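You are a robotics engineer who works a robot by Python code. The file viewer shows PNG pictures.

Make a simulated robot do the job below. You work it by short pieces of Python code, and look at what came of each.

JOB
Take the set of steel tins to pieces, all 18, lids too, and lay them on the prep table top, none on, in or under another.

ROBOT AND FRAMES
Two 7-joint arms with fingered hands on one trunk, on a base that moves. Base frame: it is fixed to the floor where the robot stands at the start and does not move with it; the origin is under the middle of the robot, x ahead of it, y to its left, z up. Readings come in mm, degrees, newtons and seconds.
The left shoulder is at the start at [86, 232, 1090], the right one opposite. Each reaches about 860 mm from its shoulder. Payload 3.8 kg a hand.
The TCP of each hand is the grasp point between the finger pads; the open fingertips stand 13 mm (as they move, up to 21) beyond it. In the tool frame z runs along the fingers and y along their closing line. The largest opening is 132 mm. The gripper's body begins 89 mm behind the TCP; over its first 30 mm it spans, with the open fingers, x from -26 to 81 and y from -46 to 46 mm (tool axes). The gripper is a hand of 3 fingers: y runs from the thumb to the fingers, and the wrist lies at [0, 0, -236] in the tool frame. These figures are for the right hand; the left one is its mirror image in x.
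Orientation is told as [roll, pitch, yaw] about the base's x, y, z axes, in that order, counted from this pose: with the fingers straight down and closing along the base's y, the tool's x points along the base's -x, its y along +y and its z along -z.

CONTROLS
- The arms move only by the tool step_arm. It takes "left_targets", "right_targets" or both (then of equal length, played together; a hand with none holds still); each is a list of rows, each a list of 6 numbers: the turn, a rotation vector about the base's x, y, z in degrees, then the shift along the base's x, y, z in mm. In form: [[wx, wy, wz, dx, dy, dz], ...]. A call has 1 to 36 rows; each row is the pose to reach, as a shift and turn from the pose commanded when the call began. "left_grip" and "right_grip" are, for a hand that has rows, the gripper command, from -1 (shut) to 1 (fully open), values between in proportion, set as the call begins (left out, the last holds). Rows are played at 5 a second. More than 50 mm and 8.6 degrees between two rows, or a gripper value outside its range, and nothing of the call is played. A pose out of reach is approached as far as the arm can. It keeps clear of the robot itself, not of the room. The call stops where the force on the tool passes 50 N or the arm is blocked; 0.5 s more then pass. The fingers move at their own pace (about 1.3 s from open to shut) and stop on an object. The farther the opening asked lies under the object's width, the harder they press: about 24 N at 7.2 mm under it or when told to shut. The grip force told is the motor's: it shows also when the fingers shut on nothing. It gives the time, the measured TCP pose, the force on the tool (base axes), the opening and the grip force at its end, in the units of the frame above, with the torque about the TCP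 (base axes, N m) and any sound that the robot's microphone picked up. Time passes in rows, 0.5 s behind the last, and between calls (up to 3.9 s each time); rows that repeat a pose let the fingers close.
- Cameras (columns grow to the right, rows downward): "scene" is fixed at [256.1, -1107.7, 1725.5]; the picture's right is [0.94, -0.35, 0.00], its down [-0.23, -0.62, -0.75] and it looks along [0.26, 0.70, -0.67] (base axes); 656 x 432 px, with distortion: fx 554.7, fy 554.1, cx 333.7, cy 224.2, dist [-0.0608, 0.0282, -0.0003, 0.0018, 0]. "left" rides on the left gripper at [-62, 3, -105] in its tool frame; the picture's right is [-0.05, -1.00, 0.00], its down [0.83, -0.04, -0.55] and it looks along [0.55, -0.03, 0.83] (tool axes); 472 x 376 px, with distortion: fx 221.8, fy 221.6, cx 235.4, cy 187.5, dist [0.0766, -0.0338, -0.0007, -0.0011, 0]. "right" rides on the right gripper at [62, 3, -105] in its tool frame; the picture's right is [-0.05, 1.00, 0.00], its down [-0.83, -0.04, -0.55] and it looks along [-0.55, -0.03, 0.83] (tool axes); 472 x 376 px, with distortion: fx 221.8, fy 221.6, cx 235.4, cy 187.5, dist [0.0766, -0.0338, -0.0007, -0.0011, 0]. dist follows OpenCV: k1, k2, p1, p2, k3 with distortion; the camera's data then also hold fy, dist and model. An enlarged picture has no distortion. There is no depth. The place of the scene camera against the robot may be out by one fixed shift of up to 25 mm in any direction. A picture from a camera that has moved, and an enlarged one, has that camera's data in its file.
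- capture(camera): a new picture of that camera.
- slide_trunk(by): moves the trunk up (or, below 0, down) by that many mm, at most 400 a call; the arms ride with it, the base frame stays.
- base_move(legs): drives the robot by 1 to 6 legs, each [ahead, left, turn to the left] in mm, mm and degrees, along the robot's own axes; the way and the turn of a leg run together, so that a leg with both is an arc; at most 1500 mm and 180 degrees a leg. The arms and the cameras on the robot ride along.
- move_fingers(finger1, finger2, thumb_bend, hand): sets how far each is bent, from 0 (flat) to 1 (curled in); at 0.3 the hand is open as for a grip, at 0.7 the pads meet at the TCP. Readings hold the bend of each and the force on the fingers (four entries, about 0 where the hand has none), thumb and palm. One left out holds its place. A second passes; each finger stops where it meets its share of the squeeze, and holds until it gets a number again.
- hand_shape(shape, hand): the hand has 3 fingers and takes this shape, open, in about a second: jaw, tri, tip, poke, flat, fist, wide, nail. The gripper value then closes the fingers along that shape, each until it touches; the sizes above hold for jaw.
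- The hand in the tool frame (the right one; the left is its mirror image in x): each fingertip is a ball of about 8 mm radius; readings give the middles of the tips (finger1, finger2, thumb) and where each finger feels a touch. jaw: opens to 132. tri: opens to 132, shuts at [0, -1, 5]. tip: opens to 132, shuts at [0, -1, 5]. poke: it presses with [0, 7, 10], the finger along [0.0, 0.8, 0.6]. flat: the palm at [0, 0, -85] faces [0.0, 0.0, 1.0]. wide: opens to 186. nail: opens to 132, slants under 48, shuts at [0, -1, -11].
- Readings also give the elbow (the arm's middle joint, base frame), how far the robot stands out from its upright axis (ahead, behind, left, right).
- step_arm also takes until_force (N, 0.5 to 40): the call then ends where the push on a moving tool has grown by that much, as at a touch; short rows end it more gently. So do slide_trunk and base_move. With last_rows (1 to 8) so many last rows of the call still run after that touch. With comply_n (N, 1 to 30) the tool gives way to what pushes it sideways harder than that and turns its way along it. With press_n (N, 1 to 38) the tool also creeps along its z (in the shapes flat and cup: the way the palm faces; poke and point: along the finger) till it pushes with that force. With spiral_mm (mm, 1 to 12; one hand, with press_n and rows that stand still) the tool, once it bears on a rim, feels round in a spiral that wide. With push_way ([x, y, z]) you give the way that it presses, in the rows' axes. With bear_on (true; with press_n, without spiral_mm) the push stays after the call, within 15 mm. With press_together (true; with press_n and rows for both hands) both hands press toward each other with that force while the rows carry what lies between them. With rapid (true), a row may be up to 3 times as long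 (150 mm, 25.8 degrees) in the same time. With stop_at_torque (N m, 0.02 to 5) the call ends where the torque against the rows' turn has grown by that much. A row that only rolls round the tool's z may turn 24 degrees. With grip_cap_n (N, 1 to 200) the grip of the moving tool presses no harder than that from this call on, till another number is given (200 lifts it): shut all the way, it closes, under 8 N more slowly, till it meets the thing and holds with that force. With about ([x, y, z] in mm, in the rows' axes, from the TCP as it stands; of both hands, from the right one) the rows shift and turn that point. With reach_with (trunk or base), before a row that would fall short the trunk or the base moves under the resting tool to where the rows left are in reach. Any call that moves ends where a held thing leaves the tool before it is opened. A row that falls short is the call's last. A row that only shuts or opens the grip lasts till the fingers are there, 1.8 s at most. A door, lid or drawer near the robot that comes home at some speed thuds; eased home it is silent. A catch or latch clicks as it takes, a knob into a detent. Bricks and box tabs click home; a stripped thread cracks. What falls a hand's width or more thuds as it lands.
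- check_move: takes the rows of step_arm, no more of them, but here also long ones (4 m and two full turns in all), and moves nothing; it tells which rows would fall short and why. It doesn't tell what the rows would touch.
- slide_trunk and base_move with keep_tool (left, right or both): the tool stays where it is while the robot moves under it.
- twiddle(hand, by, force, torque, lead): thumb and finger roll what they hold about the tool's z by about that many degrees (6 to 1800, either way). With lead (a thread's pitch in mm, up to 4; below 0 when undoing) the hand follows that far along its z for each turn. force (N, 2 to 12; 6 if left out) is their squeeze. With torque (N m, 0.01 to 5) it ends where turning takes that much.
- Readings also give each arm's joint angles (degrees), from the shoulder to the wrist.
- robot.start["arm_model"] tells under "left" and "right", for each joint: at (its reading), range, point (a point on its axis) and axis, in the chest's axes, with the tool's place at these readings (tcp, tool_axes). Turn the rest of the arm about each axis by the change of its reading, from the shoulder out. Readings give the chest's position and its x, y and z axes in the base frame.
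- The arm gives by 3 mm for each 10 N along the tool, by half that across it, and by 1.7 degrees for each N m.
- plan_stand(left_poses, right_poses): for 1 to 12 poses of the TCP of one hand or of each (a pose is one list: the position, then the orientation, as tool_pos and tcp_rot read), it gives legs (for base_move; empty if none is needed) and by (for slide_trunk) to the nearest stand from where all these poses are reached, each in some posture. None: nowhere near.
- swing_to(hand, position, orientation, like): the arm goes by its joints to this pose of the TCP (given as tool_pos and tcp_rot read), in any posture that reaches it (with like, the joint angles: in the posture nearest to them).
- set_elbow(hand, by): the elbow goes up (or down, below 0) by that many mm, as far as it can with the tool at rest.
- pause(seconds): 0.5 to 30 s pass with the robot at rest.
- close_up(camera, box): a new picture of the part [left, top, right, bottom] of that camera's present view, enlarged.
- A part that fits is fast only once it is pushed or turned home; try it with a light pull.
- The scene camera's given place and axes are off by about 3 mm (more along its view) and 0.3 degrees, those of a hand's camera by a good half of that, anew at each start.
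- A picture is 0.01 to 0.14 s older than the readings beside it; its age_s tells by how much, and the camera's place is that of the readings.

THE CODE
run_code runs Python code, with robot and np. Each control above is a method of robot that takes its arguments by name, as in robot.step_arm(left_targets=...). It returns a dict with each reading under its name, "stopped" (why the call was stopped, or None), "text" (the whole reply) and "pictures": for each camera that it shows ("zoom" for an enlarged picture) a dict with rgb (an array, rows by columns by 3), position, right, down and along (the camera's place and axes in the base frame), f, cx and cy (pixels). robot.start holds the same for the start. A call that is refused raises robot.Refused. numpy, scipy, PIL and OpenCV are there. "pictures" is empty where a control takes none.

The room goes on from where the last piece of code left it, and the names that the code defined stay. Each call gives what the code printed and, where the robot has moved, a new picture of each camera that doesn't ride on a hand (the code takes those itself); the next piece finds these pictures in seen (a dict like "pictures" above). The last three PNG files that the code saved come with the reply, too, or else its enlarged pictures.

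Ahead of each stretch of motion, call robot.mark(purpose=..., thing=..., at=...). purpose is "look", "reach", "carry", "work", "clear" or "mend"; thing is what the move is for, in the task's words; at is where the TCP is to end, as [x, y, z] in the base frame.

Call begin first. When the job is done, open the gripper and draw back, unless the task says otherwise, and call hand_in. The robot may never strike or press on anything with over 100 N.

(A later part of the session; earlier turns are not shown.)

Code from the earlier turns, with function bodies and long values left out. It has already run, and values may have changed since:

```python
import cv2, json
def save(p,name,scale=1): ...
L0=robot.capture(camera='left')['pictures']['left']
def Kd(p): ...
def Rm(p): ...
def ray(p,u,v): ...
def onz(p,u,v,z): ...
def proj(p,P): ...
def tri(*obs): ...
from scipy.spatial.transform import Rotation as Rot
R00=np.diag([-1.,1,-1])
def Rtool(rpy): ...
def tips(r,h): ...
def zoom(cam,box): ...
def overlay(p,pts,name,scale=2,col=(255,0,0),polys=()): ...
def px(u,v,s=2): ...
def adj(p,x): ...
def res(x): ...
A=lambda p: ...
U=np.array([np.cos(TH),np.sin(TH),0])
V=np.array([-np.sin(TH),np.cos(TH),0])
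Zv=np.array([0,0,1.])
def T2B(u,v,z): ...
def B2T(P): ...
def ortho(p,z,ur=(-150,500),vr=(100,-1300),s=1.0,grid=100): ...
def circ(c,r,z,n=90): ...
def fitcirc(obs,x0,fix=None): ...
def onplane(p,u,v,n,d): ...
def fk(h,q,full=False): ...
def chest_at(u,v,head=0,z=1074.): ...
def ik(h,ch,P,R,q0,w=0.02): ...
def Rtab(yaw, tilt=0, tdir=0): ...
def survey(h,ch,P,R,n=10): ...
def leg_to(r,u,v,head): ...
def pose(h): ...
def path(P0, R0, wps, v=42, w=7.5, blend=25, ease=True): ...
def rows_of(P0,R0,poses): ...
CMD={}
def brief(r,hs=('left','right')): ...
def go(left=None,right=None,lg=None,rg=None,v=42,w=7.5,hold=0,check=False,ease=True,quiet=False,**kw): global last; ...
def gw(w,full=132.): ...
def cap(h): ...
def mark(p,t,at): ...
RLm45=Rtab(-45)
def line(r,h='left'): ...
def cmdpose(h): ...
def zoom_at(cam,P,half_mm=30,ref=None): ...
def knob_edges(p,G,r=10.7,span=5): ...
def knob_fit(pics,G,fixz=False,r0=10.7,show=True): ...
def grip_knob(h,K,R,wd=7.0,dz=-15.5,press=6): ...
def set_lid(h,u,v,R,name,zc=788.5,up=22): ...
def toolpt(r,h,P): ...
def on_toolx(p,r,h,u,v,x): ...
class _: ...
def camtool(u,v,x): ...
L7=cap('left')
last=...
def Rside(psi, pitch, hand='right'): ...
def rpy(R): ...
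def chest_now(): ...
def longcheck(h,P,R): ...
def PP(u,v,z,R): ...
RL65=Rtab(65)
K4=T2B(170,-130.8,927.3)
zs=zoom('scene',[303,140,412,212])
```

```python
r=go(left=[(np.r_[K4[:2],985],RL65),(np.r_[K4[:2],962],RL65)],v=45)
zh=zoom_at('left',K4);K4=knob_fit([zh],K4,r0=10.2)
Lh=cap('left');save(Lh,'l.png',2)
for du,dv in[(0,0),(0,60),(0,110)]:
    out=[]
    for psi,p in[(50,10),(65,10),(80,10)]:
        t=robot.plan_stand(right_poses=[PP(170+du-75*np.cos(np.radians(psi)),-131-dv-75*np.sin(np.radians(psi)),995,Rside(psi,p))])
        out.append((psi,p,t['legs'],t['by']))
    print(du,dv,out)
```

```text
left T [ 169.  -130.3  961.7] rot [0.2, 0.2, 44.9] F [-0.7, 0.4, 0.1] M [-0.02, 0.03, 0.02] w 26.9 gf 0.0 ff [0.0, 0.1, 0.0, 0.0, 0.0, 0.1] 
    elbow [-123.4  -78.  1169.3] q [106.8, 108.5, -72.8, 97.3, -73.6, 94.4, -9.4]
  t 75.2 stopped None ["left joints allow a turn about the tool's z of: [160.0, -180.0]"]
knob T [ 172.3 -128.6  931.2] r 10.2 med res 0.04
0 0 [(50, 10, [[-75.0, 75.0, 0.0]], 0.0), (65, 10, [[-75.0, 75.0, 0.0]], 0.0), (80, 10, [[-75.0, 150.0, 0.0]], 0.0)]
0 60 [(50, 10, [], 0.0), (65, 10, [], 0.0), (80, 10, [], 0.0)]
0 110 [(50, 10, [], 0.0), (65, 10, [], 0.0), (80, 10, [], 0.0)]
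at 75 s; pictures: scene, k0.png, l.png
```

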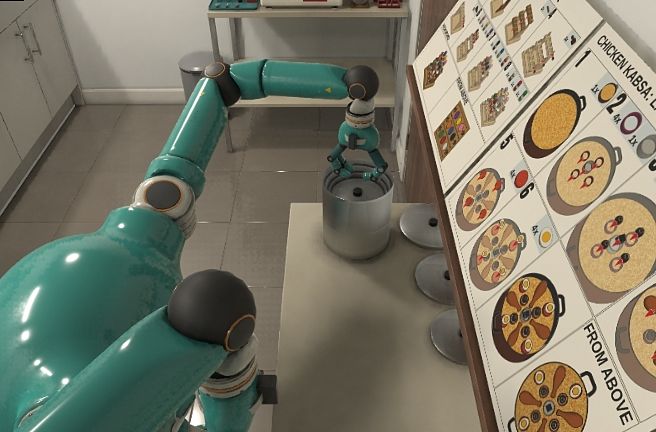

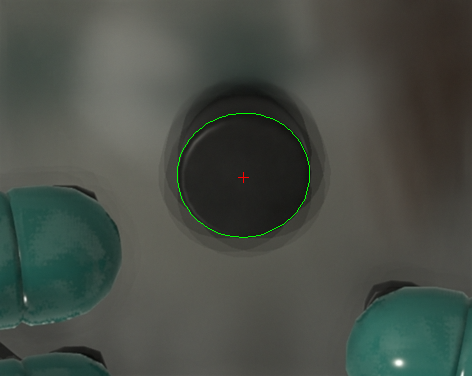

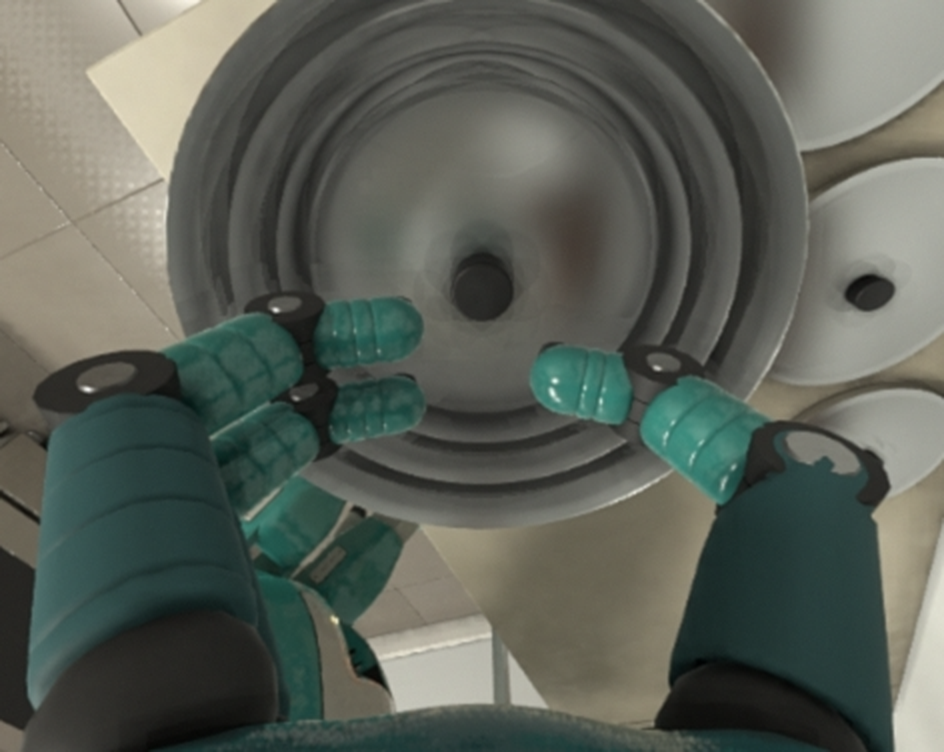

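```python
sc4=zoom_at('scene',K4,40);K4=knob_fit([zh,sc4],T2B(170,-130.8,927.3),r0=10.2)
RS=Rside(65,10)
Pp=T2B(120,-420,1010)
ch=chest_now();qa=np.array(last['right_joint angles'])
for q0 in([100,10,-60,90,30,-30,130.],[100,10,-60,90,-150,30,-45.],[110,25,-80,95,50,-30,130.]):
    q,e,pts=ik('right',ch,Pp,RS,np.array(q0));print(round(e,1),q,'elbow',B2T(pts[3]))
    for s in np.linspace(0,1,9):
        p,R,pt=fk('right',qa+(q-qa)*s,True);cp,cR=ch
        print('    tcp',B2T(cR@p+cp),'wrist',B2T(cR@pt[5]+cp),'elbow',B2T(cR@pt[3]+cp))
```

```text
knob T [ 170.2 -130.5  927. ] r 10.22 med res 0.15
0.0 [ 84.1  26.8 -54.  131.2  17.3 -58.7 139.2] elbow [  94.4 -890.4  921.1]
    tcp [  15.5 -851.  1130.4] wrist [  15.2 -851.1 1366.8] elbow [ -176.5 -1072.6  1306.9]
    tcp [  49.7 -801.7 1129.6] wrist [  40.8 -924.4 1331.4] elbow [ -164.  -1125.2  1246.7]
    tcp [  89.1 -760.7 1160.4] wrist [  70.6 -966.5 1275.4] elbow [ -138.  -1157.3  1178. ]
    tcp [ 135.8 -737.2 1196.6] wrist [ 101.9 -970.7 1210.9] elbow [ -100.  -1165.7  1107.7]
    tcp [ 188.1 -717.2 1211.5] wrist [ 127.6 -937.3 1150. ] elbow [  -53.9 -1149.5  1042.9]
    tcp [ 233.2 -676.4 1192.8] wrist [ 138.7 -873.1 1102. ] elbow [   -5.  -1109.8   989.1]
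    tcp [ 248.1 -601.3 1145. ] wrist [ 127.1 -790.4 1071. ] elbow [   40.  -1049.8   950.3]
    tcp [ 211.1 -504.4 1080.5] wrist [  87.8 -704.5 1055.9] elbow [  75.  -974.5  927.9]
    tcp [ 120. -420. 1010.] wrist [  21.6 -631.  1051. ] elbow [  94.4 -890.4  921.1]
0.0 [  81.9   25.1  -52.1  131.1 -162.    59.7  -44.2] elbow [  87.6 -885.3  908.1]
    tcp [  15.5 -851.  1130.4] wrist [  15.2 -851.1 1366.8] elbow [ -176.5 -1072.6  1306.9]
    tcp [  79.7 -901.9 1098.7] wrist [  41.3 -924.9 1330.8] elbow [ -163.3 -1125.8  1245.8]
    tcp [ 139.6 -926.9 1051.3] wrist [  71.4 -967.3 1274. ] elbow [ -137.1 -1157.9  1175.8]
    tcp [ 194.5 -915.1  998.1] wrist [ 102.6 -971.9 1208.4] elbow [  -99.4 -1166.   1103.9]
    tcp [ 239.9 -862.6  952.7] wrist [ 128.  -938.6 1146.5] elbow [  -54.1 -1149.1  1037.1]
    tcp [ 266.7 -772.5  927. ] wrist [ 139.  -874.5 1097.9] elbow [   -6.6 -1108.3   981.3]
    tcp [ 262.8 -655.9  928.8] wrist [ 127.2 -791.6 1067. ] elbow [   36.9 -1047.1   940.5]
    tcp [ 216.3 -530.6  958.8] wrist [  88.  -705.3 1053.2] elbow [  70.1 -970.6  916.3]
    tcp [ 120. -420. 1010.] wrist [  21.6 -631.  1051. ] elbow [  87.6 -885.3  908.1]
0.0 [ 90.5  31.1 -59.8 131.5  14.9 -56.4 148.6] elbow [ 110.  -901.3  958.4]
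    tcp [  15.5 -851.  1130.4] wrist [  15.2 -851.1 1366.8] elbow [ -176.5 -1072.6  1306.9]
    tcp [  49.9 -803.9 1129.3] wrist [  39.5 -923.6 1332.9] elbow [ -166.  -1124.   1248.9]
    tcp [  89.1 -762.6 1158. ] wrist [  68.8 -964.7 1279. ] elbow [ -140.4 -1155.7  1183.3]
    tcp [ 134.  -735.2 1192.6] wrist [ 100.3 -967.9 1216.9] elbow [ -101.5 -1164.8  1117.2]
    tcp [ 182.6 -709.4 1208.8] wrist [ 126.5 -933.5 1158.7] elbow [  -53.2 -1150.1  1057.5]
    tcp [ 223.6 -664.1 1194.3] wrist [ 138.1 -868.7 1112.5] elbow [   -1.2 -1112.5  1009.6]
    tcp [ 236.1 -588.7 1150.7] wrist [ 126.4 -786.3 1081.4] elbow [   47.6 -1055.2   976.9]
    tcp [ 201.6 -496.5 1086.4] wrist [  86.9 -702.  1063.1] elbow [  86.5 -982.8  960.3]
    tcp [ 120. -420. 1010.] wrist [  21.6 -631.  1051. ] elbow [ 110.  -901.3  958.4]
at 75 s; pictures: k0.png, k1.png
```

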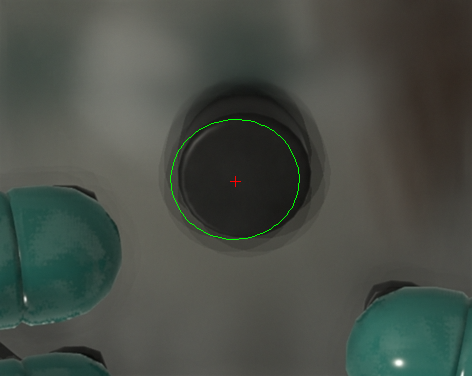

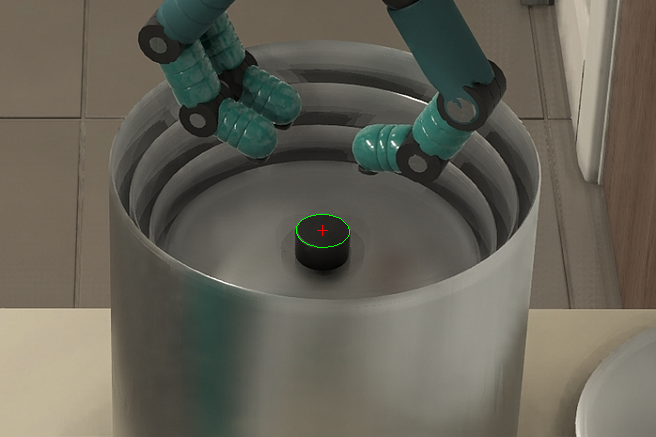

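```python
HP=np.array([[12,84,10],[-12,84,10],[0,-84,10],[81,18,-100],[81,-18,-100],[-48,0,-115],[0,66,-50],[0,-66,-50],[0,0,0.]])
def sim_swing(h,qa,q,ch,n=21):
    cp,cR=ch;out=[]
    for s in np.linspace(0,1,n):
        p,R,pt=fk(h,qa+(q-qa)*s,True)
        H=HP*([1,1,1] if h=='right' else [-1,1,1])
        pts=np.array([B2T(cR@(p+R@x)+cp) for x in H]+[B2T(cR@pt[5]+cp)+[45,0,0],B2T(cR@pt[3]+cp)+[50,0,0]])
        out.append(pts)
    return np.array(out)
for P,R,nm in[(T2B(60,-470,1000),Rside(85,10),'a'),(T2B(70,-430,1000),Rside(80,15),'b'),(T2B(40,-430,1000),Rside(90,15),'c'),(T2B(60,-430,980),Rside(80,25),'d'),(T2B(100,-400,1000),Rside(75,10),'e')]:
  for q0 in([70,10,-45,110,20,-40,130.],[100,30,-70,120,20,-40,130.],[50,10,-25,120,20,-40,130.]):
    q,e,pts=ik('right',ch,P,R,np.array(q0));o=sim_swing('right',qa,q,ch)
    hi=o[o[...,2]>1085]
    print(nm,round(e,1),q,'elbow',B2T(pts[3]),'max u high',hi[:,0].max().round(),'max u',o[...,0].max().round(),'min z',o[...,2].min().round())
```

```text
a 0.0 [ 78.2  41.3 -49.6 137.6  46.2 -38.3 117.1] elbow [  73.5 -976.1  926.6] max u high 264.0 max u 264.0 min z 927.0
a 0.0 [ 91.   49.3 -63.3 138.1  31.5 -28.6 138.9] elbow [  94.8 -992.9  999.3] max u high 232.0 max u 232.0 min z 973.0
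a 0.0 [ 69.1  32.  -39.8 137.2  52.1 -48.8 103.9] elbow [  46.5 -946.6  869.2] max u high 291.0 max u 291.0 min z 869.0
b 0.0 [ 81.3  29.1 -48.6 133.4  40.3 -53.9 121. ] elbow [  87.5 -908.7  913.7] max u high 304.0 max u 304.0 min z 914.0
b 0.0 [ 95.7  39.2 -62.8 134.   32.1 -42.6 141.5] elbow [ 116.4 -934.8 1000.5] max u high 269.0 max u 269.0 min z 983.0
b 0.0 [ 74.2  21.7 -41.8 133.1  42.2 -61.2 111. ] elbow [  62.2 -883.2  870.6] max u high 323.0 max u 323.0 min z 871.0
c 0.0 [ 84.   32.9 -50.7 132.5  52.7 -45.1 112.8] elbow [  95.  -923.2  933.7] max u high 288.0 max u 288.0 min z 934.0
c 0.0 [101.1  43.  -68.  133.1  39.8 -29.7 136.8] elbow [ 119.9 -945.2 1033.2] max u high 238.0 max u 238.0 min z 983.0
c 0.0 [ 74.9  23.7 -41.6 132.1  55.  -56.4 102.1] elbow [  66.2 -892.8  877.3] max u high 316.0 max u 316.0 min z 877.0
d 0.0 [ 85.7  26.9 -49.1 132.8  45.9 -64.6 121.8] elbow [  99.8 -889.   931.5] max u high 319.0 max u 319.0 min z 931.0
d 0.0 [103.2  38.4 -65.7 133.4  41.9 -48.8 141.3] elbow [ 127.1 -918.  1037. ] max u high 274.0 max u 274.0 min z 965.0
d 0.0 [ 78.3  19.3 -42.2 132.4  45.4 -72.8 113.1] elbow [  74.7 -862.6  885.9] max u high 339.0 max u 339.0 min z 886.0
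e 0.0 [ 78.7  23.  -49.7 127.2  29.4 -51.  122.1] elbow [  76.7 -880.4  890.2] max u high 330.0 max u 330.0 min z 890.0
e 0.0 [ 90.6  31.7 -61.1 127.6  21.9 -43.9 142. ] elbow [ 110.1 -903.9  959.7] max u high 305.0 max u 305.0 min z 959.0
e 0.0 [ 72.5  16.8 -43.9 126.9  31.8 -55.8 111.8] elbow [  51.1 -859.3  855.6] max u high 344.0 max u 344.0 min z 856.0
at 75 s; pictures: none, as the robot has not moved
```

```python
mark('reach','tin 4',T2B(170,-131,987))
leg=leg_to(last,-308,-430,-20.4)
last=robot.base_move(legs=[leg],keep_tool='left');CMD.clear();brief(last);print(B2T([*last['robot x, y, heading'][:2],0]),last['robot x, y, heading'])
ch=chest_now();qa=np.array(last['right_joint angles'])
Pp=T2B(35,-285,1010);Rp=Rside(85,10)
q,e,pts=ik('right',ch,Pp,Rp,np.array([100,30,-70,120,20,-40,130.]));o=sim_swing('right',qa,q,ch)
print(round(e,1),q,'elbow',B2T(pts[3]),'max u',o[...,0].max().round(),'min z',o[...,2].min().round())
if last['stopped'] is None and o[...,0].max()<225 and e<1:
    last=robot.swing_to(hand='right',position=Pp.tolist(),orientation=rpy(Rp),like=q.tolist());brief(last,['right'])
    Rr=cap('right');save(Rr,'r.png',2)
```

```text
left T [ 168.  -132.8  963.3] rot [0.1, 0.0, 45.1] F [0.3, 0.4, 0.3] M [-0.01, 0.0, 0.04] w 26.9 gf 0.2 ff [0.0, 0.0, 0.0, 0.1, 0.0, 0.0] 
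    elbow [ -51.8   65.9 1163.4] q [114.6, 87.7, -71.7, 107.5, -74.0, 95.5, 22.6]
right T [ -19.9 -663.9 1129.5] rot [0.0, 0.0, -20.3] F [0.5, 0.1, 0.1] M [0.0, 0.01, 0.0] w 132.0 gf 0.1 ff [0.1, 0.0, 0.1, 0.1, 0.1, 0.0] 
    elbow [-215.2 -885.  1306.7] q [36.4, 137.7, 32.4, 117.3, -30.4, 96.3, 141.9]
  t 79.8 stopped None []
[-314.  -427.7    0. ] [121.8, -285.6, -20.3]
0.0 [ 93.1  50.9 -63.7 136.6  33.9 -26.1 138.7] elbow [  60.1 -810.5 1016.3] max u 199.0 min z 983.0
right T [  34.7 -284.3 1009.5] rot [0.6, 80.2, -115.0] F [-0.2, -0.3, -0.8] M [0.0, 0.01, 0.01] w 132.1 gf 0.1 ff [0.0, 0.0, 0.0, 0.1, 0.1, 0.0] 
    elbow [  61.8 -810.8 1012.3] q [92.7, 50.8, -63.0, 136.9, 34.1, -26.7, 138.3]
  t 83.4 stopped None []
at 83 s; pictures: scene, r.png
```

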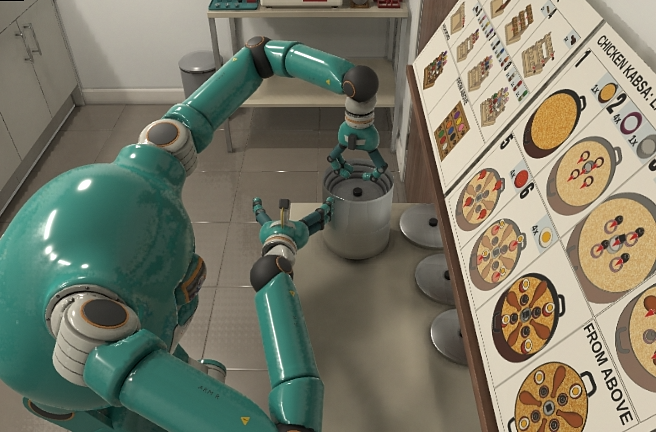

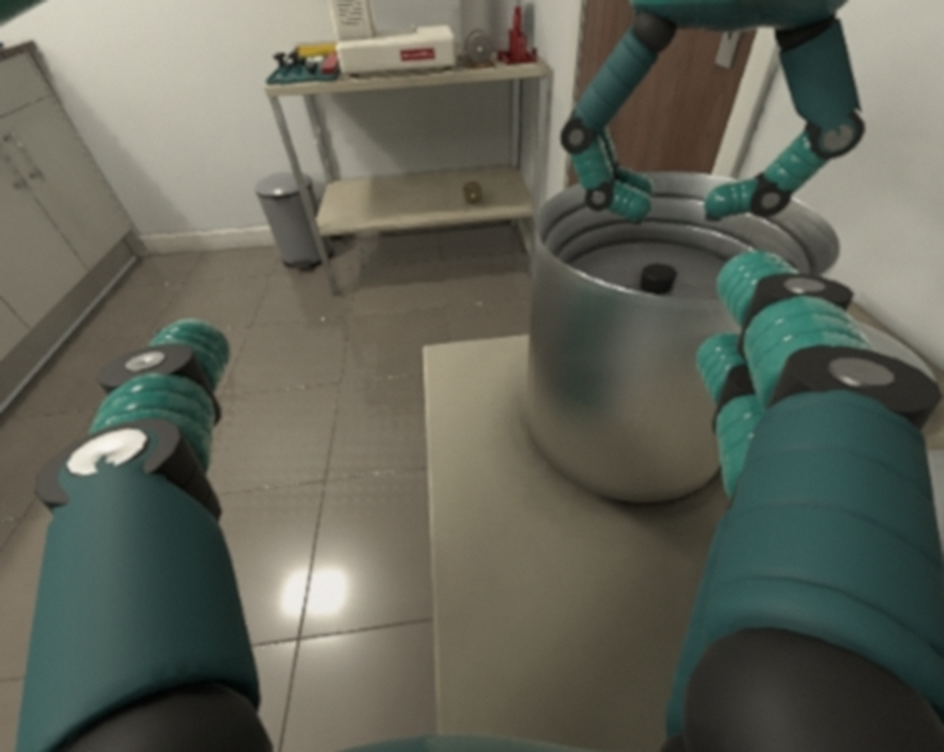

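```python
def cam_nominal():
    p=L7;return p
def camz(u,v,z):
    p=dict(position=np.array([-62,3,-105.]),right=np.array([-.0521,-.9986,0]),down=np.array([.83,-.043,-.556]),along=np.array([.555,-.029,.831]),f=221.8,fy=221.6,cx=235.4,cy=187.5,dist=L0['dist'])
    o,w=ray(p,*px(u,v));return o+w*(z-o[2])/w[2]
print('L1 grip (d=-1.2)',camz(466,382,-13.5),'L2 (+1.8)',camz(468,368,-14),'L3 (+1.9)',camz(470,367,-14))
RS=Rside(75,10);hd=RS[:,2]
N0=T2B(170.2,-130.6,988)
last=robot.hand_shape(shape='wide',hand='right');print(last['right_fingertips'],last['right_gripper_width'])
mark('reach','lid of tin 4',K4+[0,0,-15])
stand=N0-hd*55
go(right=[(stand,RS),(N0,RS),(N0+[0,0,85],RS)],check=True)
r=go(left=[(np.r_[K4[:2],945],RL65),(np.r_[K4[:2],917],RL65)],right=[(T2B(140,-235,1005),Rside(78,10)),(stand,RS)],rg=gw(165,186),v=35,hold=1)
print(r['right_fingertips'])
zh=zoom_at('left',K4);Kh=knob_fit([zh],K4,fixz=True,r0=10.2);print('knob in tool',toolpt(last,'left',Kh))
Rr=cap('right');save(Rr,'r.png',2);Lh=cap('left');save(Lh,'l.png',2)
```

```text
L1 grip (d=-1.2) [  1.1   1.  -13.5] L2 (+1.8) [ -3.4   0.7 -14. ] L3 (+1.9) [ -3.7   0.3 -14. ]
[[12.2, 100.8, -11.6], [-11.6, 101.1, -11.9], [-0.5, -101.2, -14.6]] 184.4
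9 rows every row is in reach
right fingertips at the last pose, as now bent (base frame): [[756.0, -242.0, 1087.0], [754.0, -246.0, 1063.0], [587.0, -130.0, 1076.0]]
left T [ 171.3 -130.1  917.1] rot [0.1, 0.1, 44.4] F [-0.6, -0.1, 0.0] M [0.0, 0.0, 0.01] w 26.9 gf 0.1 ff [0.0, 0.0, 0.1, 0.1, 0.0, 0.0] 
    elbow [ -52.1   67.6 1149.2] q [110.1, 87.7, -73.6, 109.4, -77.4, 89.9, 22.2]
right T [ 156.5 -182.5  997.5] rot [-0.7, 79.7, -126.0] F [-0.4, -0.1, 0.4] M [0.02, 0.01, -0.05] w 165.7 gf 0.0 ff [0.0, 0.0, 0.0, 0.0, 0.1, 0.0] 
    elbow [  91.2 -704.1 1005.7] q [99.2, 32.4, -65.6, 107.4, 32.5, -26.2, 136.7]
  t 85.9 stopped None ["left joints allow a turn about the tool's z of: [190.0, -150.0]", "right joints allow a turn about the tool's z of: [110.0, -360.0]"]
[[12.6, 91.5, -5.8], [-12.0, 91.2, -5.4], [-0.2, -91.9, -6.8]]
knob T [ 171.9 -128.6  927. ] r 10.28 med res 0.03
knob in tool [-1.6  0.  -9.9]
at 86 s; pictures: scene, k0.png, r.png, l.png
```

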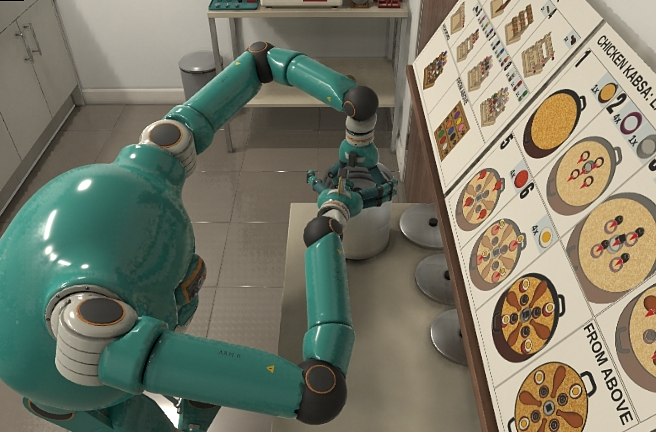

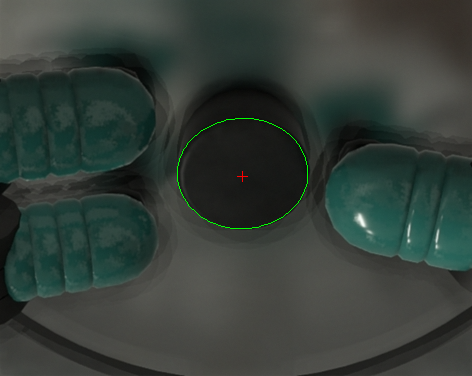

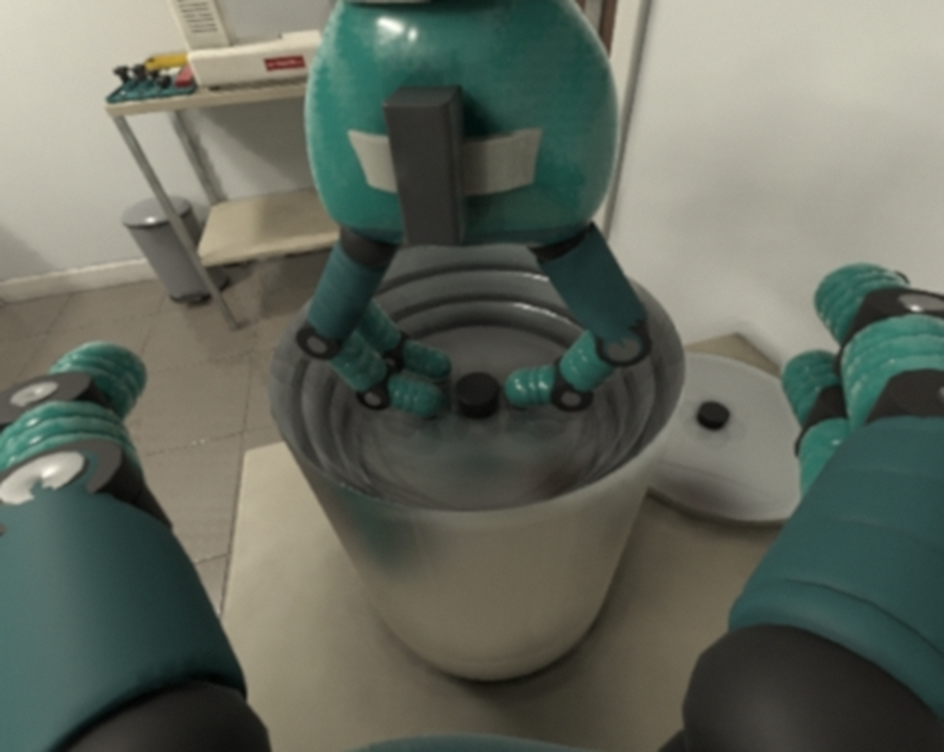

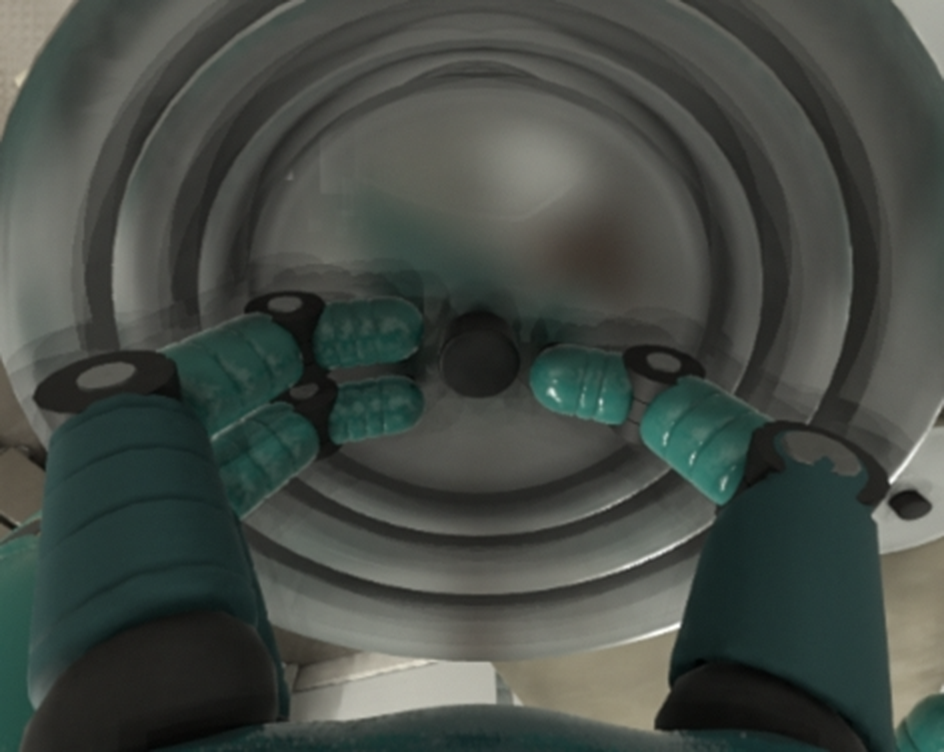

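```python
ML=(np.array([-62,3,-105.]),np.array([[-.0521,-.9986,0],[.83,-.043,-.556],[.555,-.029,.831]]))
def in_tool_left(p,K): return ML[0]+ML[1].T@(Rm(p)@(K-np.array(p['position'])))
kt=in_tool_left(zh,Kh);print(kt)
def recentre(kt,R,want=(-0.7,0.7)):
    d=R@np.array([kt[0]-want[0],kt[1]-want[1],0]);return d
d=recentre(kt,RL65);print(d)
G4=np.r_[CMD['left'][0][:2]+d[:2],927.2];print(B2T(G4))
def grip2(h,G,R,wd=7.0,dz=-15.4,press=6):
    k={'left':'lg','right':'rg'}[h]
    r=go(**{h:[(np.r_[G[:2],G[2]+dz+3],R),(np.r_[G[:2],G[2]+dz],R)]},v=4,quiet=True);line(r,h)
    r=go(**{h:[],k:gw(wd)},hold=6,press_n=press,quiet=True);line(r,h)
    P,_=pose(h);CMD[h]=(np.r_[G[:2],P[2]-0.4*r[h+'_contact_force'][2]],R)
    return r
r=grip2('left',G4,RL65)
mark('work','lid of tin 4',K4+[0,0,10])
P0=CMD['left'][0].copy()
r=go(left=[(P0+[0,0,13],RL65)],v=4,quiet=True);line(r)
Rr=cap('right');save(Rr,'r.png',2);Lh=cap('left');save(Lh,'l.png',2)
```

```text
[ -2.2  -2.  -10.6]
[ 2.9 -0.9  0. ]
[ 173.3 -130.3  927.2]
[ 174.5 -130.8  912.3] mF None F [-0.7, -0.2, 2.3] tips [[-11.2, 21.7, -11.5], [12.1, 21.2, -10.8], [0.2, -23.2, -11.2]] w 26.9 gf 0.0 [0.5, 1.2, 0.1, 0.1, 0.6, 0.0]  []
[ 172.9 -131.4  912.6] mF [-2.68, 1.61, 5.63] F [-2.8, 2.6, 5.5] tips [[-12.2, 13.3, -10.9], [12.5, 14.1, -11.1], [-0.3, -15.6, -13.7]] w 13.6 gf 22.0 [11.3, 13.0, 0.0, 0.0, 18.6, 0.0]  []
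[ 173.5 -130.9  921.9] mF None F [0.5, 1.2, -7.2] tips [[-11.2, 12.9, -9.5], [11.9, 14.0, -10.3], [0.2, -16.5, -11.9]] w 11.0 gf 15.1 [7.6, 8.3, 0.1, 0.0, 13.0, 0.1]  []
at 91 s; pictures: scene, r.png, l.png
```

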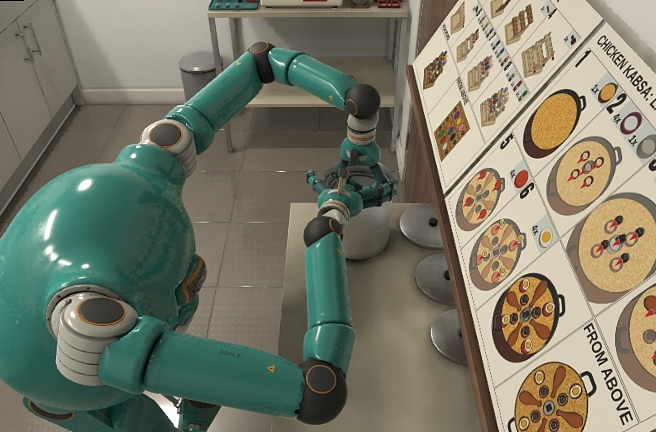

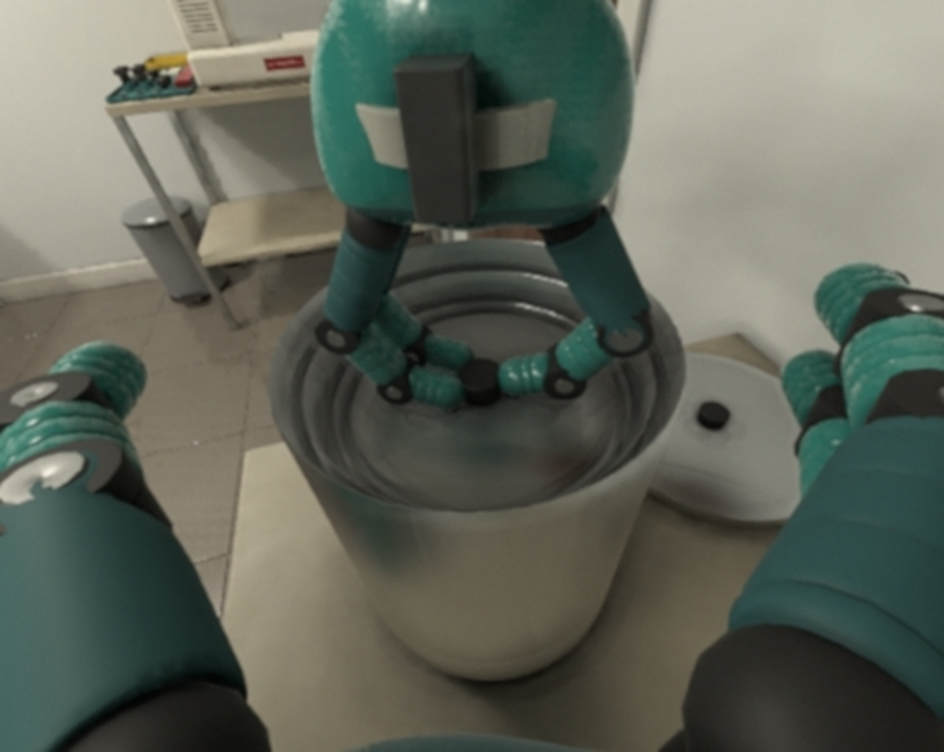

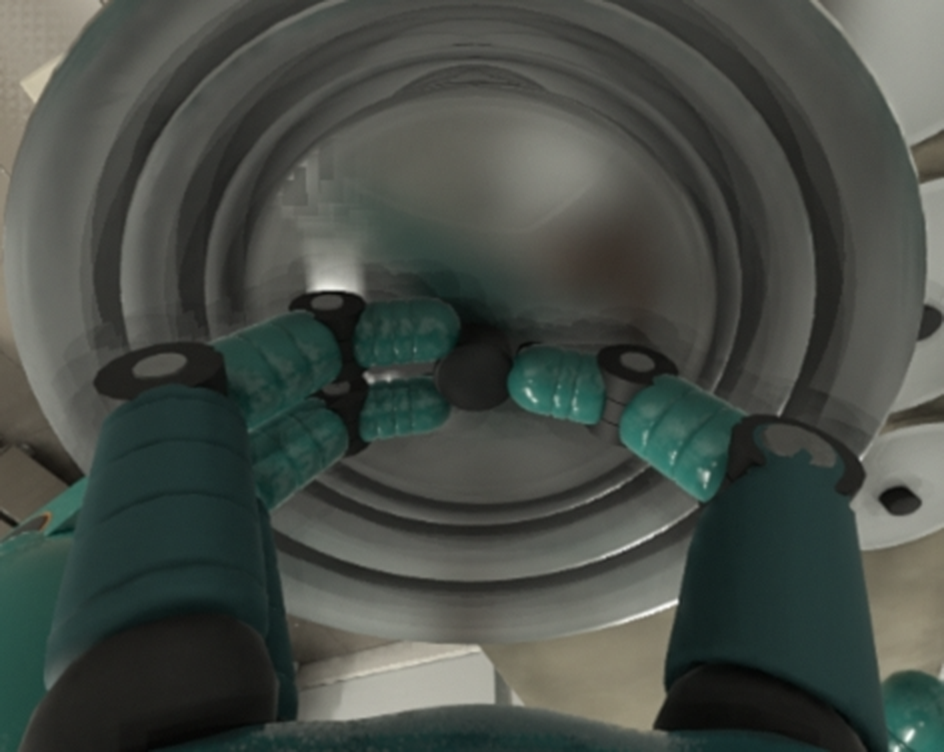

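```python
Lh2=cap('left');save(Lh2,'a.png',2)
df=np.abs(cv2.GaussianBlur(Lh2['rgb'][140:230,160:320].astype('f4'),(5,5),0)-cv2.GaussianBlur(Lh['rgb'][140:230,160:320].astype('f4'),(5,5),0));print('change',df.mean(),df.max())
def step2(lp,rp,**kw):
    # explicit pose lists for both hands
    global last
    a={}
    for h,ps in(('left',lp),('right',rp)):
        if ps is not None: a[h+'_targets']=rows_of(*cmdpose(h),ps)
    r=robot.step_arm(**a,**kw);last=r
    for h,ps in(('left',lp),('right',rp)):
        if ps is not None:
            if r['stopped'] is None: CMD[h]=ps[-1]
            else: CMD.pop(h,None)
    return r
if df.mean()<4:
    mark('carry','tin 4',np.r_[K4[:2],1026])
    Pl=CMD['left'][0].copy();H=1027-Pl[2];Pe=np.r_[T2B(171,-130.5,0)[:2],1027]
    fr=[.05,.17,.35,.56,.76,.91,.98,1.0]
    lp=[(Pl+(Pe-Pl)*f,RL65) for f in fr]
    rp=[(stand+(N0+hd*3-stand)*f,RS) for f in[0,0,0,0,.1,.4,.8,1]]
    r=step2(lp,rp);line(r);line(r,'right')
    if r['stopped'] is None and r['left_contact_force'][2]<-4:
        r=go(right=[],rg=-1,hold=3,quiet=True);line(r);line(r,'right')
Rr=cap('right');save(Rr,'r.png',2);Lh=cap('left');save(Lh,'l.png',2)
```

```text
change 1.9922106 7.46875
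[ 172.2 -130.3 1024.9] mF None F [-0.5, 0.3, -8.3] tips [[-11.2, 12.9, -9.5], [11.9, 14.0, -10.3], [0.1, -16.8, -11.7]] w 11.2 gf 13.7 [6.1, 6.7, 0.1, 0.0, 10.1, 0.1]  []
[ 170.5 -127.7  987.5] mF None F [-0.5, -0.5, -0.3] tips [[12.6, 91.5, -5.8], [-12.0, 91.2, -5.4], [-0.2, -91.9, -6.8]] w 165.7 gf 0.1 [0.1, 0.0, 0.0, 0.0, 0.0, 0.1]  []
[ 172.6 -129.9 1025. ] mF [-0.57, 0.57, -8.7] F [-1.4, 1.2, -8.1] tips [[-11.2, 12.9, -9.5], [11.9, 14.0, -10.3], [0.5, -17.5, -11.0]] w 11.2 gf 13.4 [6.5, 7.1, 0.1, 0.0, 9.3, 0.0]  []
[ 170.6 -127.7  988. ] mF [0.56, -0.23, -0.05] F [1.1, -1.5, -0.1] tips [[12.3, 65.3, 6.3], [-12.3, 65.7, 6.4], [0.1, -62.5, 5.0]] w 114.9 gf 23.9 [13.4, 12.5, 0.0, 0.0, 24.3, 0.0]  []
at 96 s; pictures: scene, a.png, r.png, l.png
```

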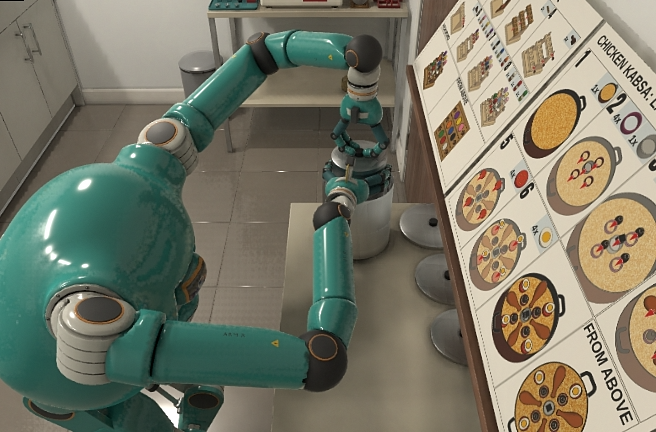

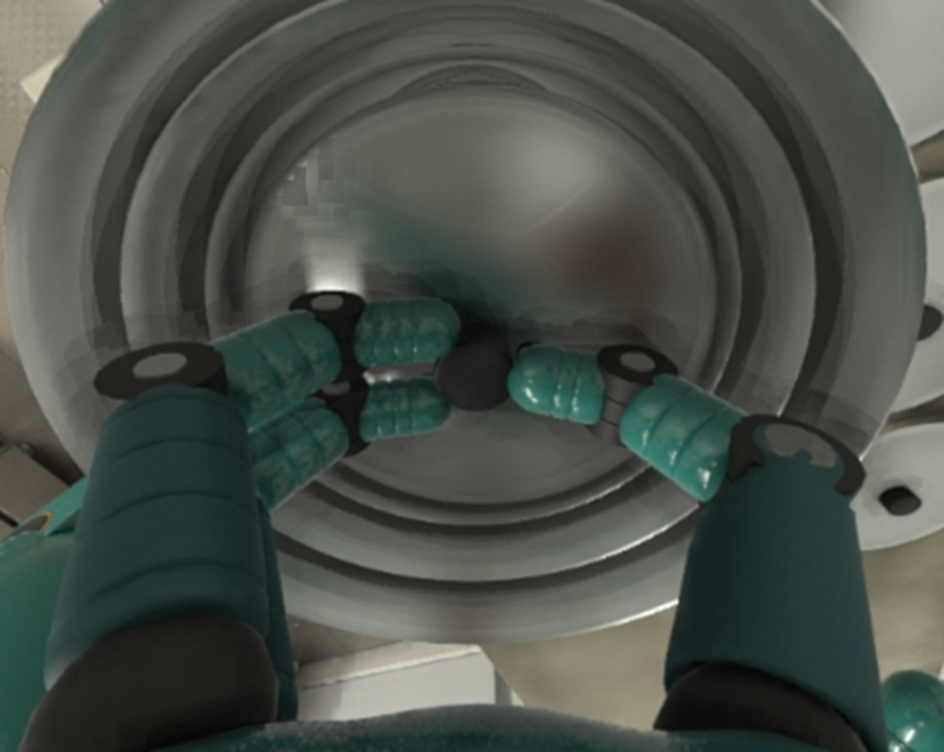

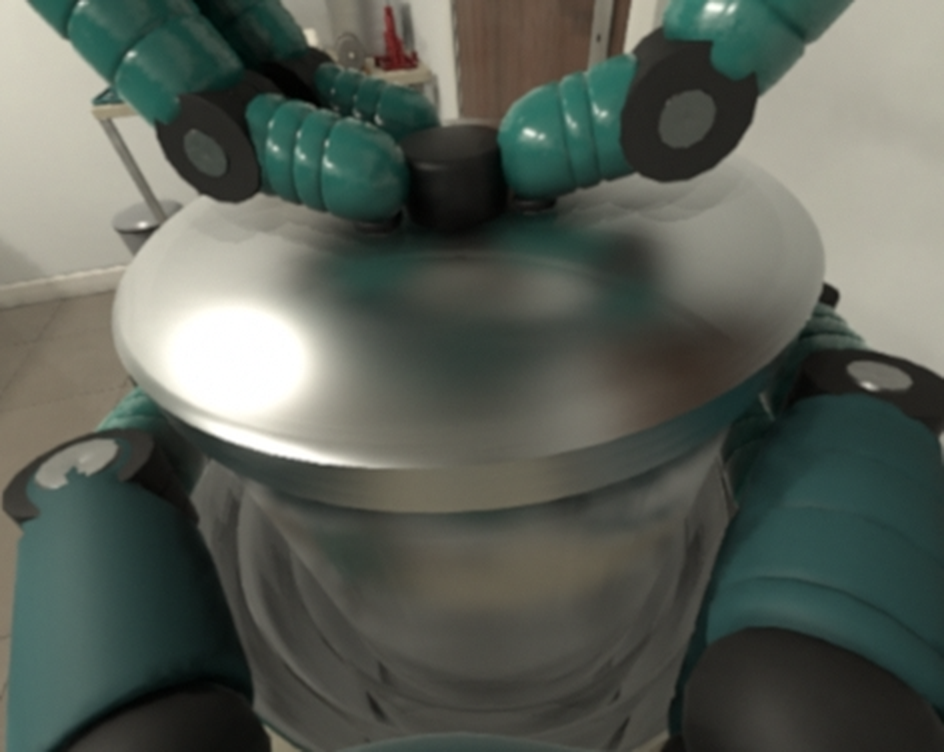

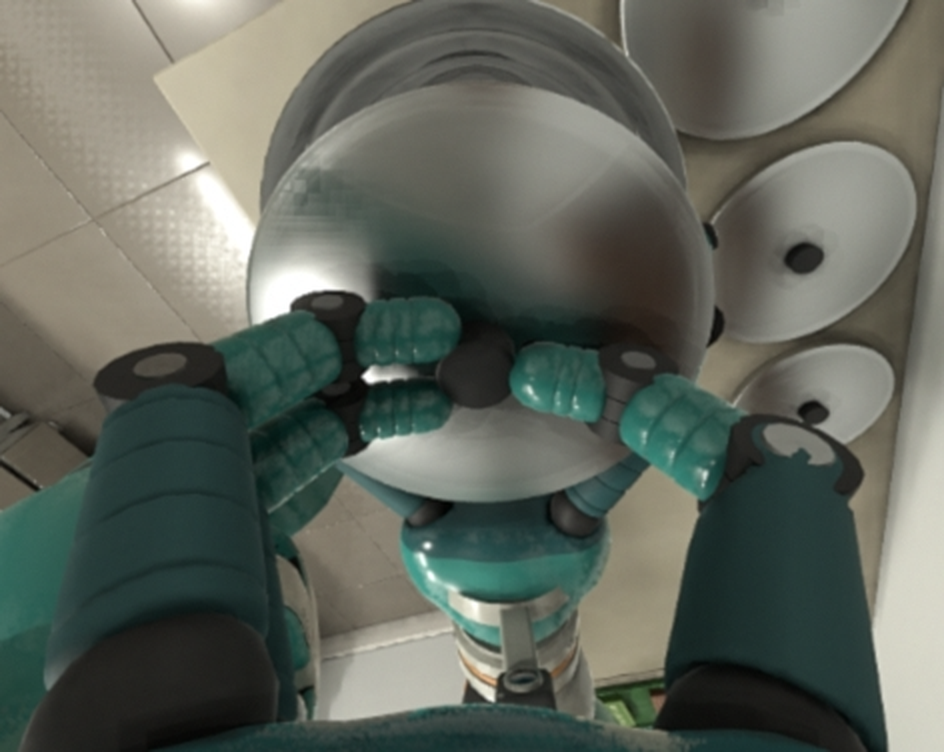

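```python
mark('work','lid of tin 4',T2B(171,-130.5,1050))
Pl=CMD['left'][0].copy()
r=go(left=[(Pl+[0,0,12],RL65)],lg=gw(3.6),v=3,quiet=True);line(r);line(r,'right')
Rr=cap('right');save(Rr,'r.png',2);Lh=cap('left');save(Lh,'l.png',2)
```

```text
[ 171.9 -129.3 1041.6] mF None F [-0.2, 0.9, -0.9] tips [[-12.1, 11.9, -9.5], [11.3, 12.7, -9.8], [-0.4, -16.2, -11.8]] w 10.2 gf 22.2 [12.2, 14.2, 0.0, 0.0, 23.0, 0.0]  ['heard: pop']
[ 171.7 -127.5  986.4] mF None F [0.0, 0.1, -1.7] tips [[12.3, 65.3, 6.3], [-12.3, 65.7, 6.4], [0.1, -62.5, 5.0]] w 114.7 gf 24.0 [12.6, 12.0, 0.0, 0.1, 24.8, 0.1]  ['heard: pop']
at 98 s; pictures: scene, r.png, l.png
```

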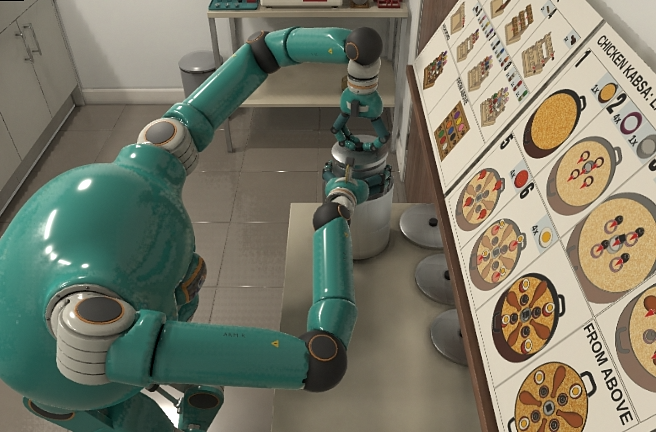

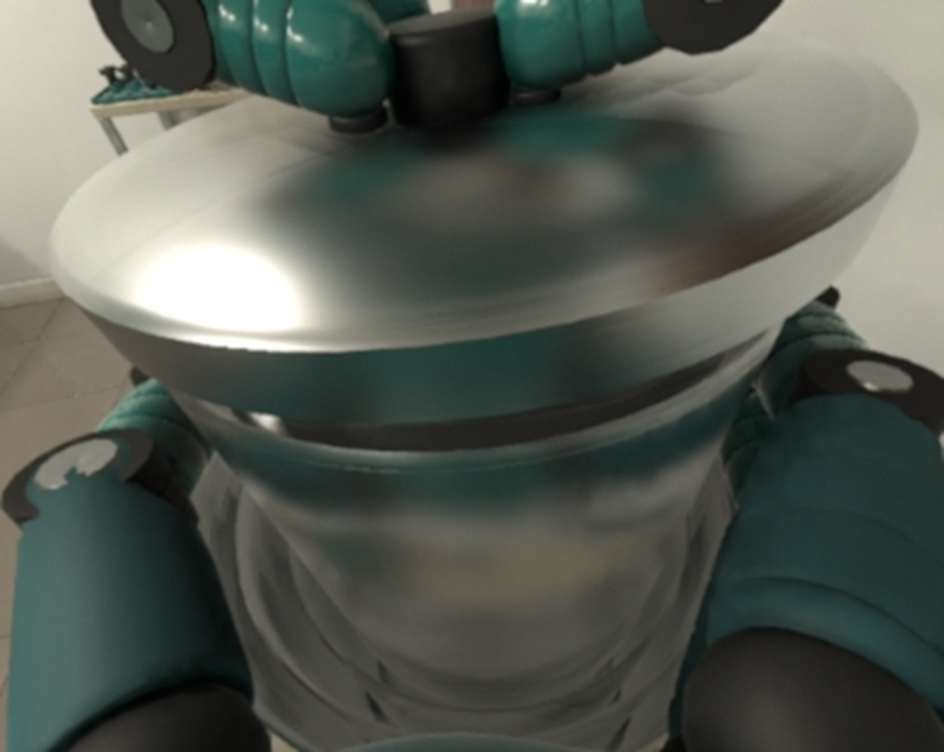

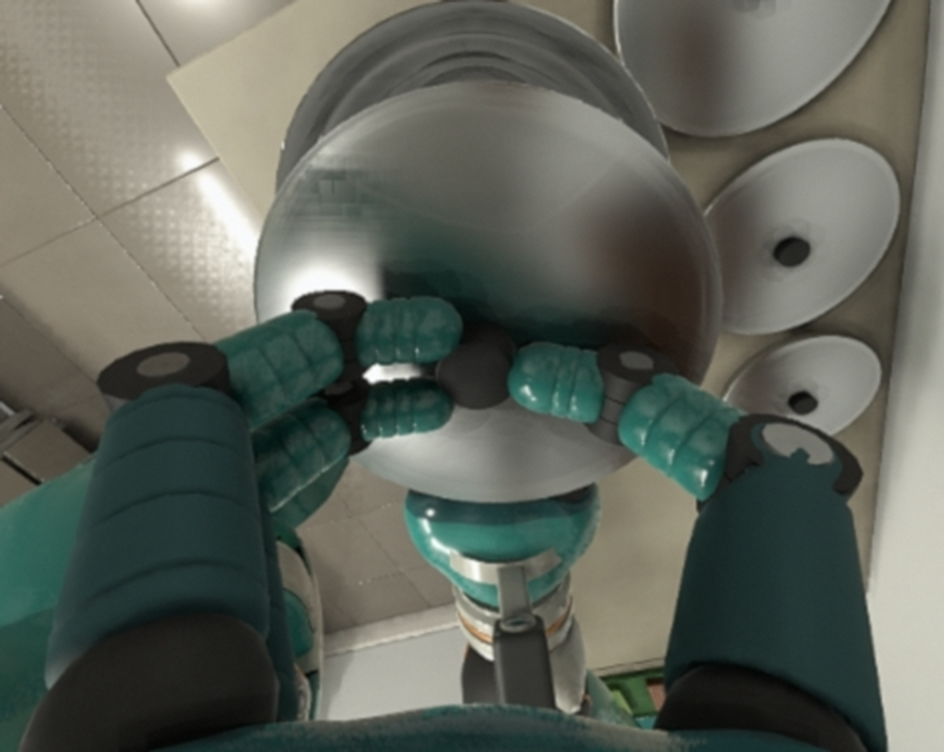

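```python
def plan(h,wps,v=42,w=7.5,start=None):
    P0,R0=start if start is not None else cmdpose(h);return path(P0,R0,wps,v,w)
def pad(a,b):
    n=max(len(a),len(b));return a+[a[-1]]*(n-len(a)),b+[b[-1]]*(n-len(b))
def check2(lp,rp):
    a={h+'_targets':rows_of(*cmdpose(h),ps) for h,ps in(('left',lp),('right',rp)) if ps is not None}
    t=robot.check_move(**a)['text'];print(len(lp or rp),'rows:',[l for l in t.split('\n') if 'fingertips' not in l]);return 'every row is in reach' in t
RS60=Rside(60,10)
Pl=CMD['left'][0].copy();Pr=CMD['right'][0].copy()
fr=[.12,.38,.68,.92]
lp=[(Pl+np.array([0,0,84])*f-U*8*f,RL65) for f in fr];rp=[(Pr+np.array([0,0,90])*f,RS) for f in fr]
rp+=plan('right',[(T2B(172,-160,1078),RS),(T2B(185,-330,1060),Rside(70,10)),(T2B(200,-520,985),RS60),(T2B(205,-600,935),RS60)],v=40,start=rp[-1])
lp+=[(lp[-1][0]+[0,0,4],RL65)]*3
lp+=plan('left',[(T2B(140,-190,1095),RL65),(T2B(85,-330,990),RL65),(T2B(70,-380,900),RL65)],v=38,start=lp[-1])
lp,rp=pad(lp,rp)
for a,b in zip(lp,rp): print(B2T(a[0]),B2T(b[0]))
if check2(lp,rp):
    mark('carry','tin 4 and its lid',T2B(205,-600,873))
    r=step2(lp,rp,left_grip=gw(7));brief(r)
    Rr=cap('right');save(Rr,'r.png',2);Lh=cap('left');save(Lh,'l.png',2)
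```

```text
[ 170.  -130.5 1049.1] [ 171.  -127.7  998.3]
[ 168.  -130.5 1070.9] [ 171.  -127.7 1021.7]
[ 165.6 -130.5 1096.1] [ 171.  -127.7 1048.7]
[ 163.6 -130.5 1116.3] [ 171.  -127.7 1070.3]
[ 163.6 -130.5 1120.3] [ 171.6 -148.5 1075.2]
[ 163.6 -130.5 1120.3] [ 174.  -186.7 1075.2]
[ 163.6 -130.5 1120.3] [ 177.  -225.1 1071.1]
[ 156.9 -147.4 1113.1] [ 179.9 -263.5 1067. ]
[ 144.7 -178.2 1100. ] [ 182.9 -302.  1063. ]
[ 133.4 -206.8 1082.4] [ 185.8 -339.7 1056.2]
[ 122.7 -234.  1062. ] [ 188.6 -375.7 1042. ]
[ 112.  -261.2 1041.6] [ 191.4 -411.7 1027.8]
[ 101.3 -288.4 1021.2] [ 194.3 -447.6 1013.6]
[  90.7 -315.6 1000.8] [ 197.1 -483.6  999.4]
[  82.6 -338.   975.5] [ 200.  -519.5  985.2]
[  77.4 -355.2  944.7] [ 202.  -552.4  964.7]
[  72.3 -372.3  913.9] [ 204.1 -585.2  944.2]
[  70. -380.  900.] [ 205. -600.  935.]
18 rows: ['every row is in reach']
left T [  71.8 -379.3  902. ] rot [0.2, 0.0, 44.5] F [-0.3, 0.9, -1.2] M [0.0, -0.01, -0.01] w 10.7 gf 12.6 ff [6.7, 8.0, 0.0, 0.1, 14.2, 0.0] 
    elbow [  62.9  -83.7 1182.4] q [127.8, 54.4, -84.9, 122.5, -75.9, 79.7, 68.8]
right T [ 205.4 -600.2  933.8] rot [-0.9, 79.7, -141.0] F [-0.4, -0.2, -6.8] M [0.04, 0.01, -0.02] w 114.5 gf 23.8 ff [12.5, 11.9, 0.0, 0.1, 24.6, 0.0] 
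    elbow [-124.4 -976.5 1098.8] q [67.6, 96.6, -62.0, 120.7, 34.3, 19.6, 135.5]
  t 102.0 stopped None ["left joints allow a turn about the tool's z of: [240.0, -130.0]", "right joints allow a turn about the tool's z of: [50.0, -360.0]"]
at 102 s; pictures: scene, r.png, l.png
```

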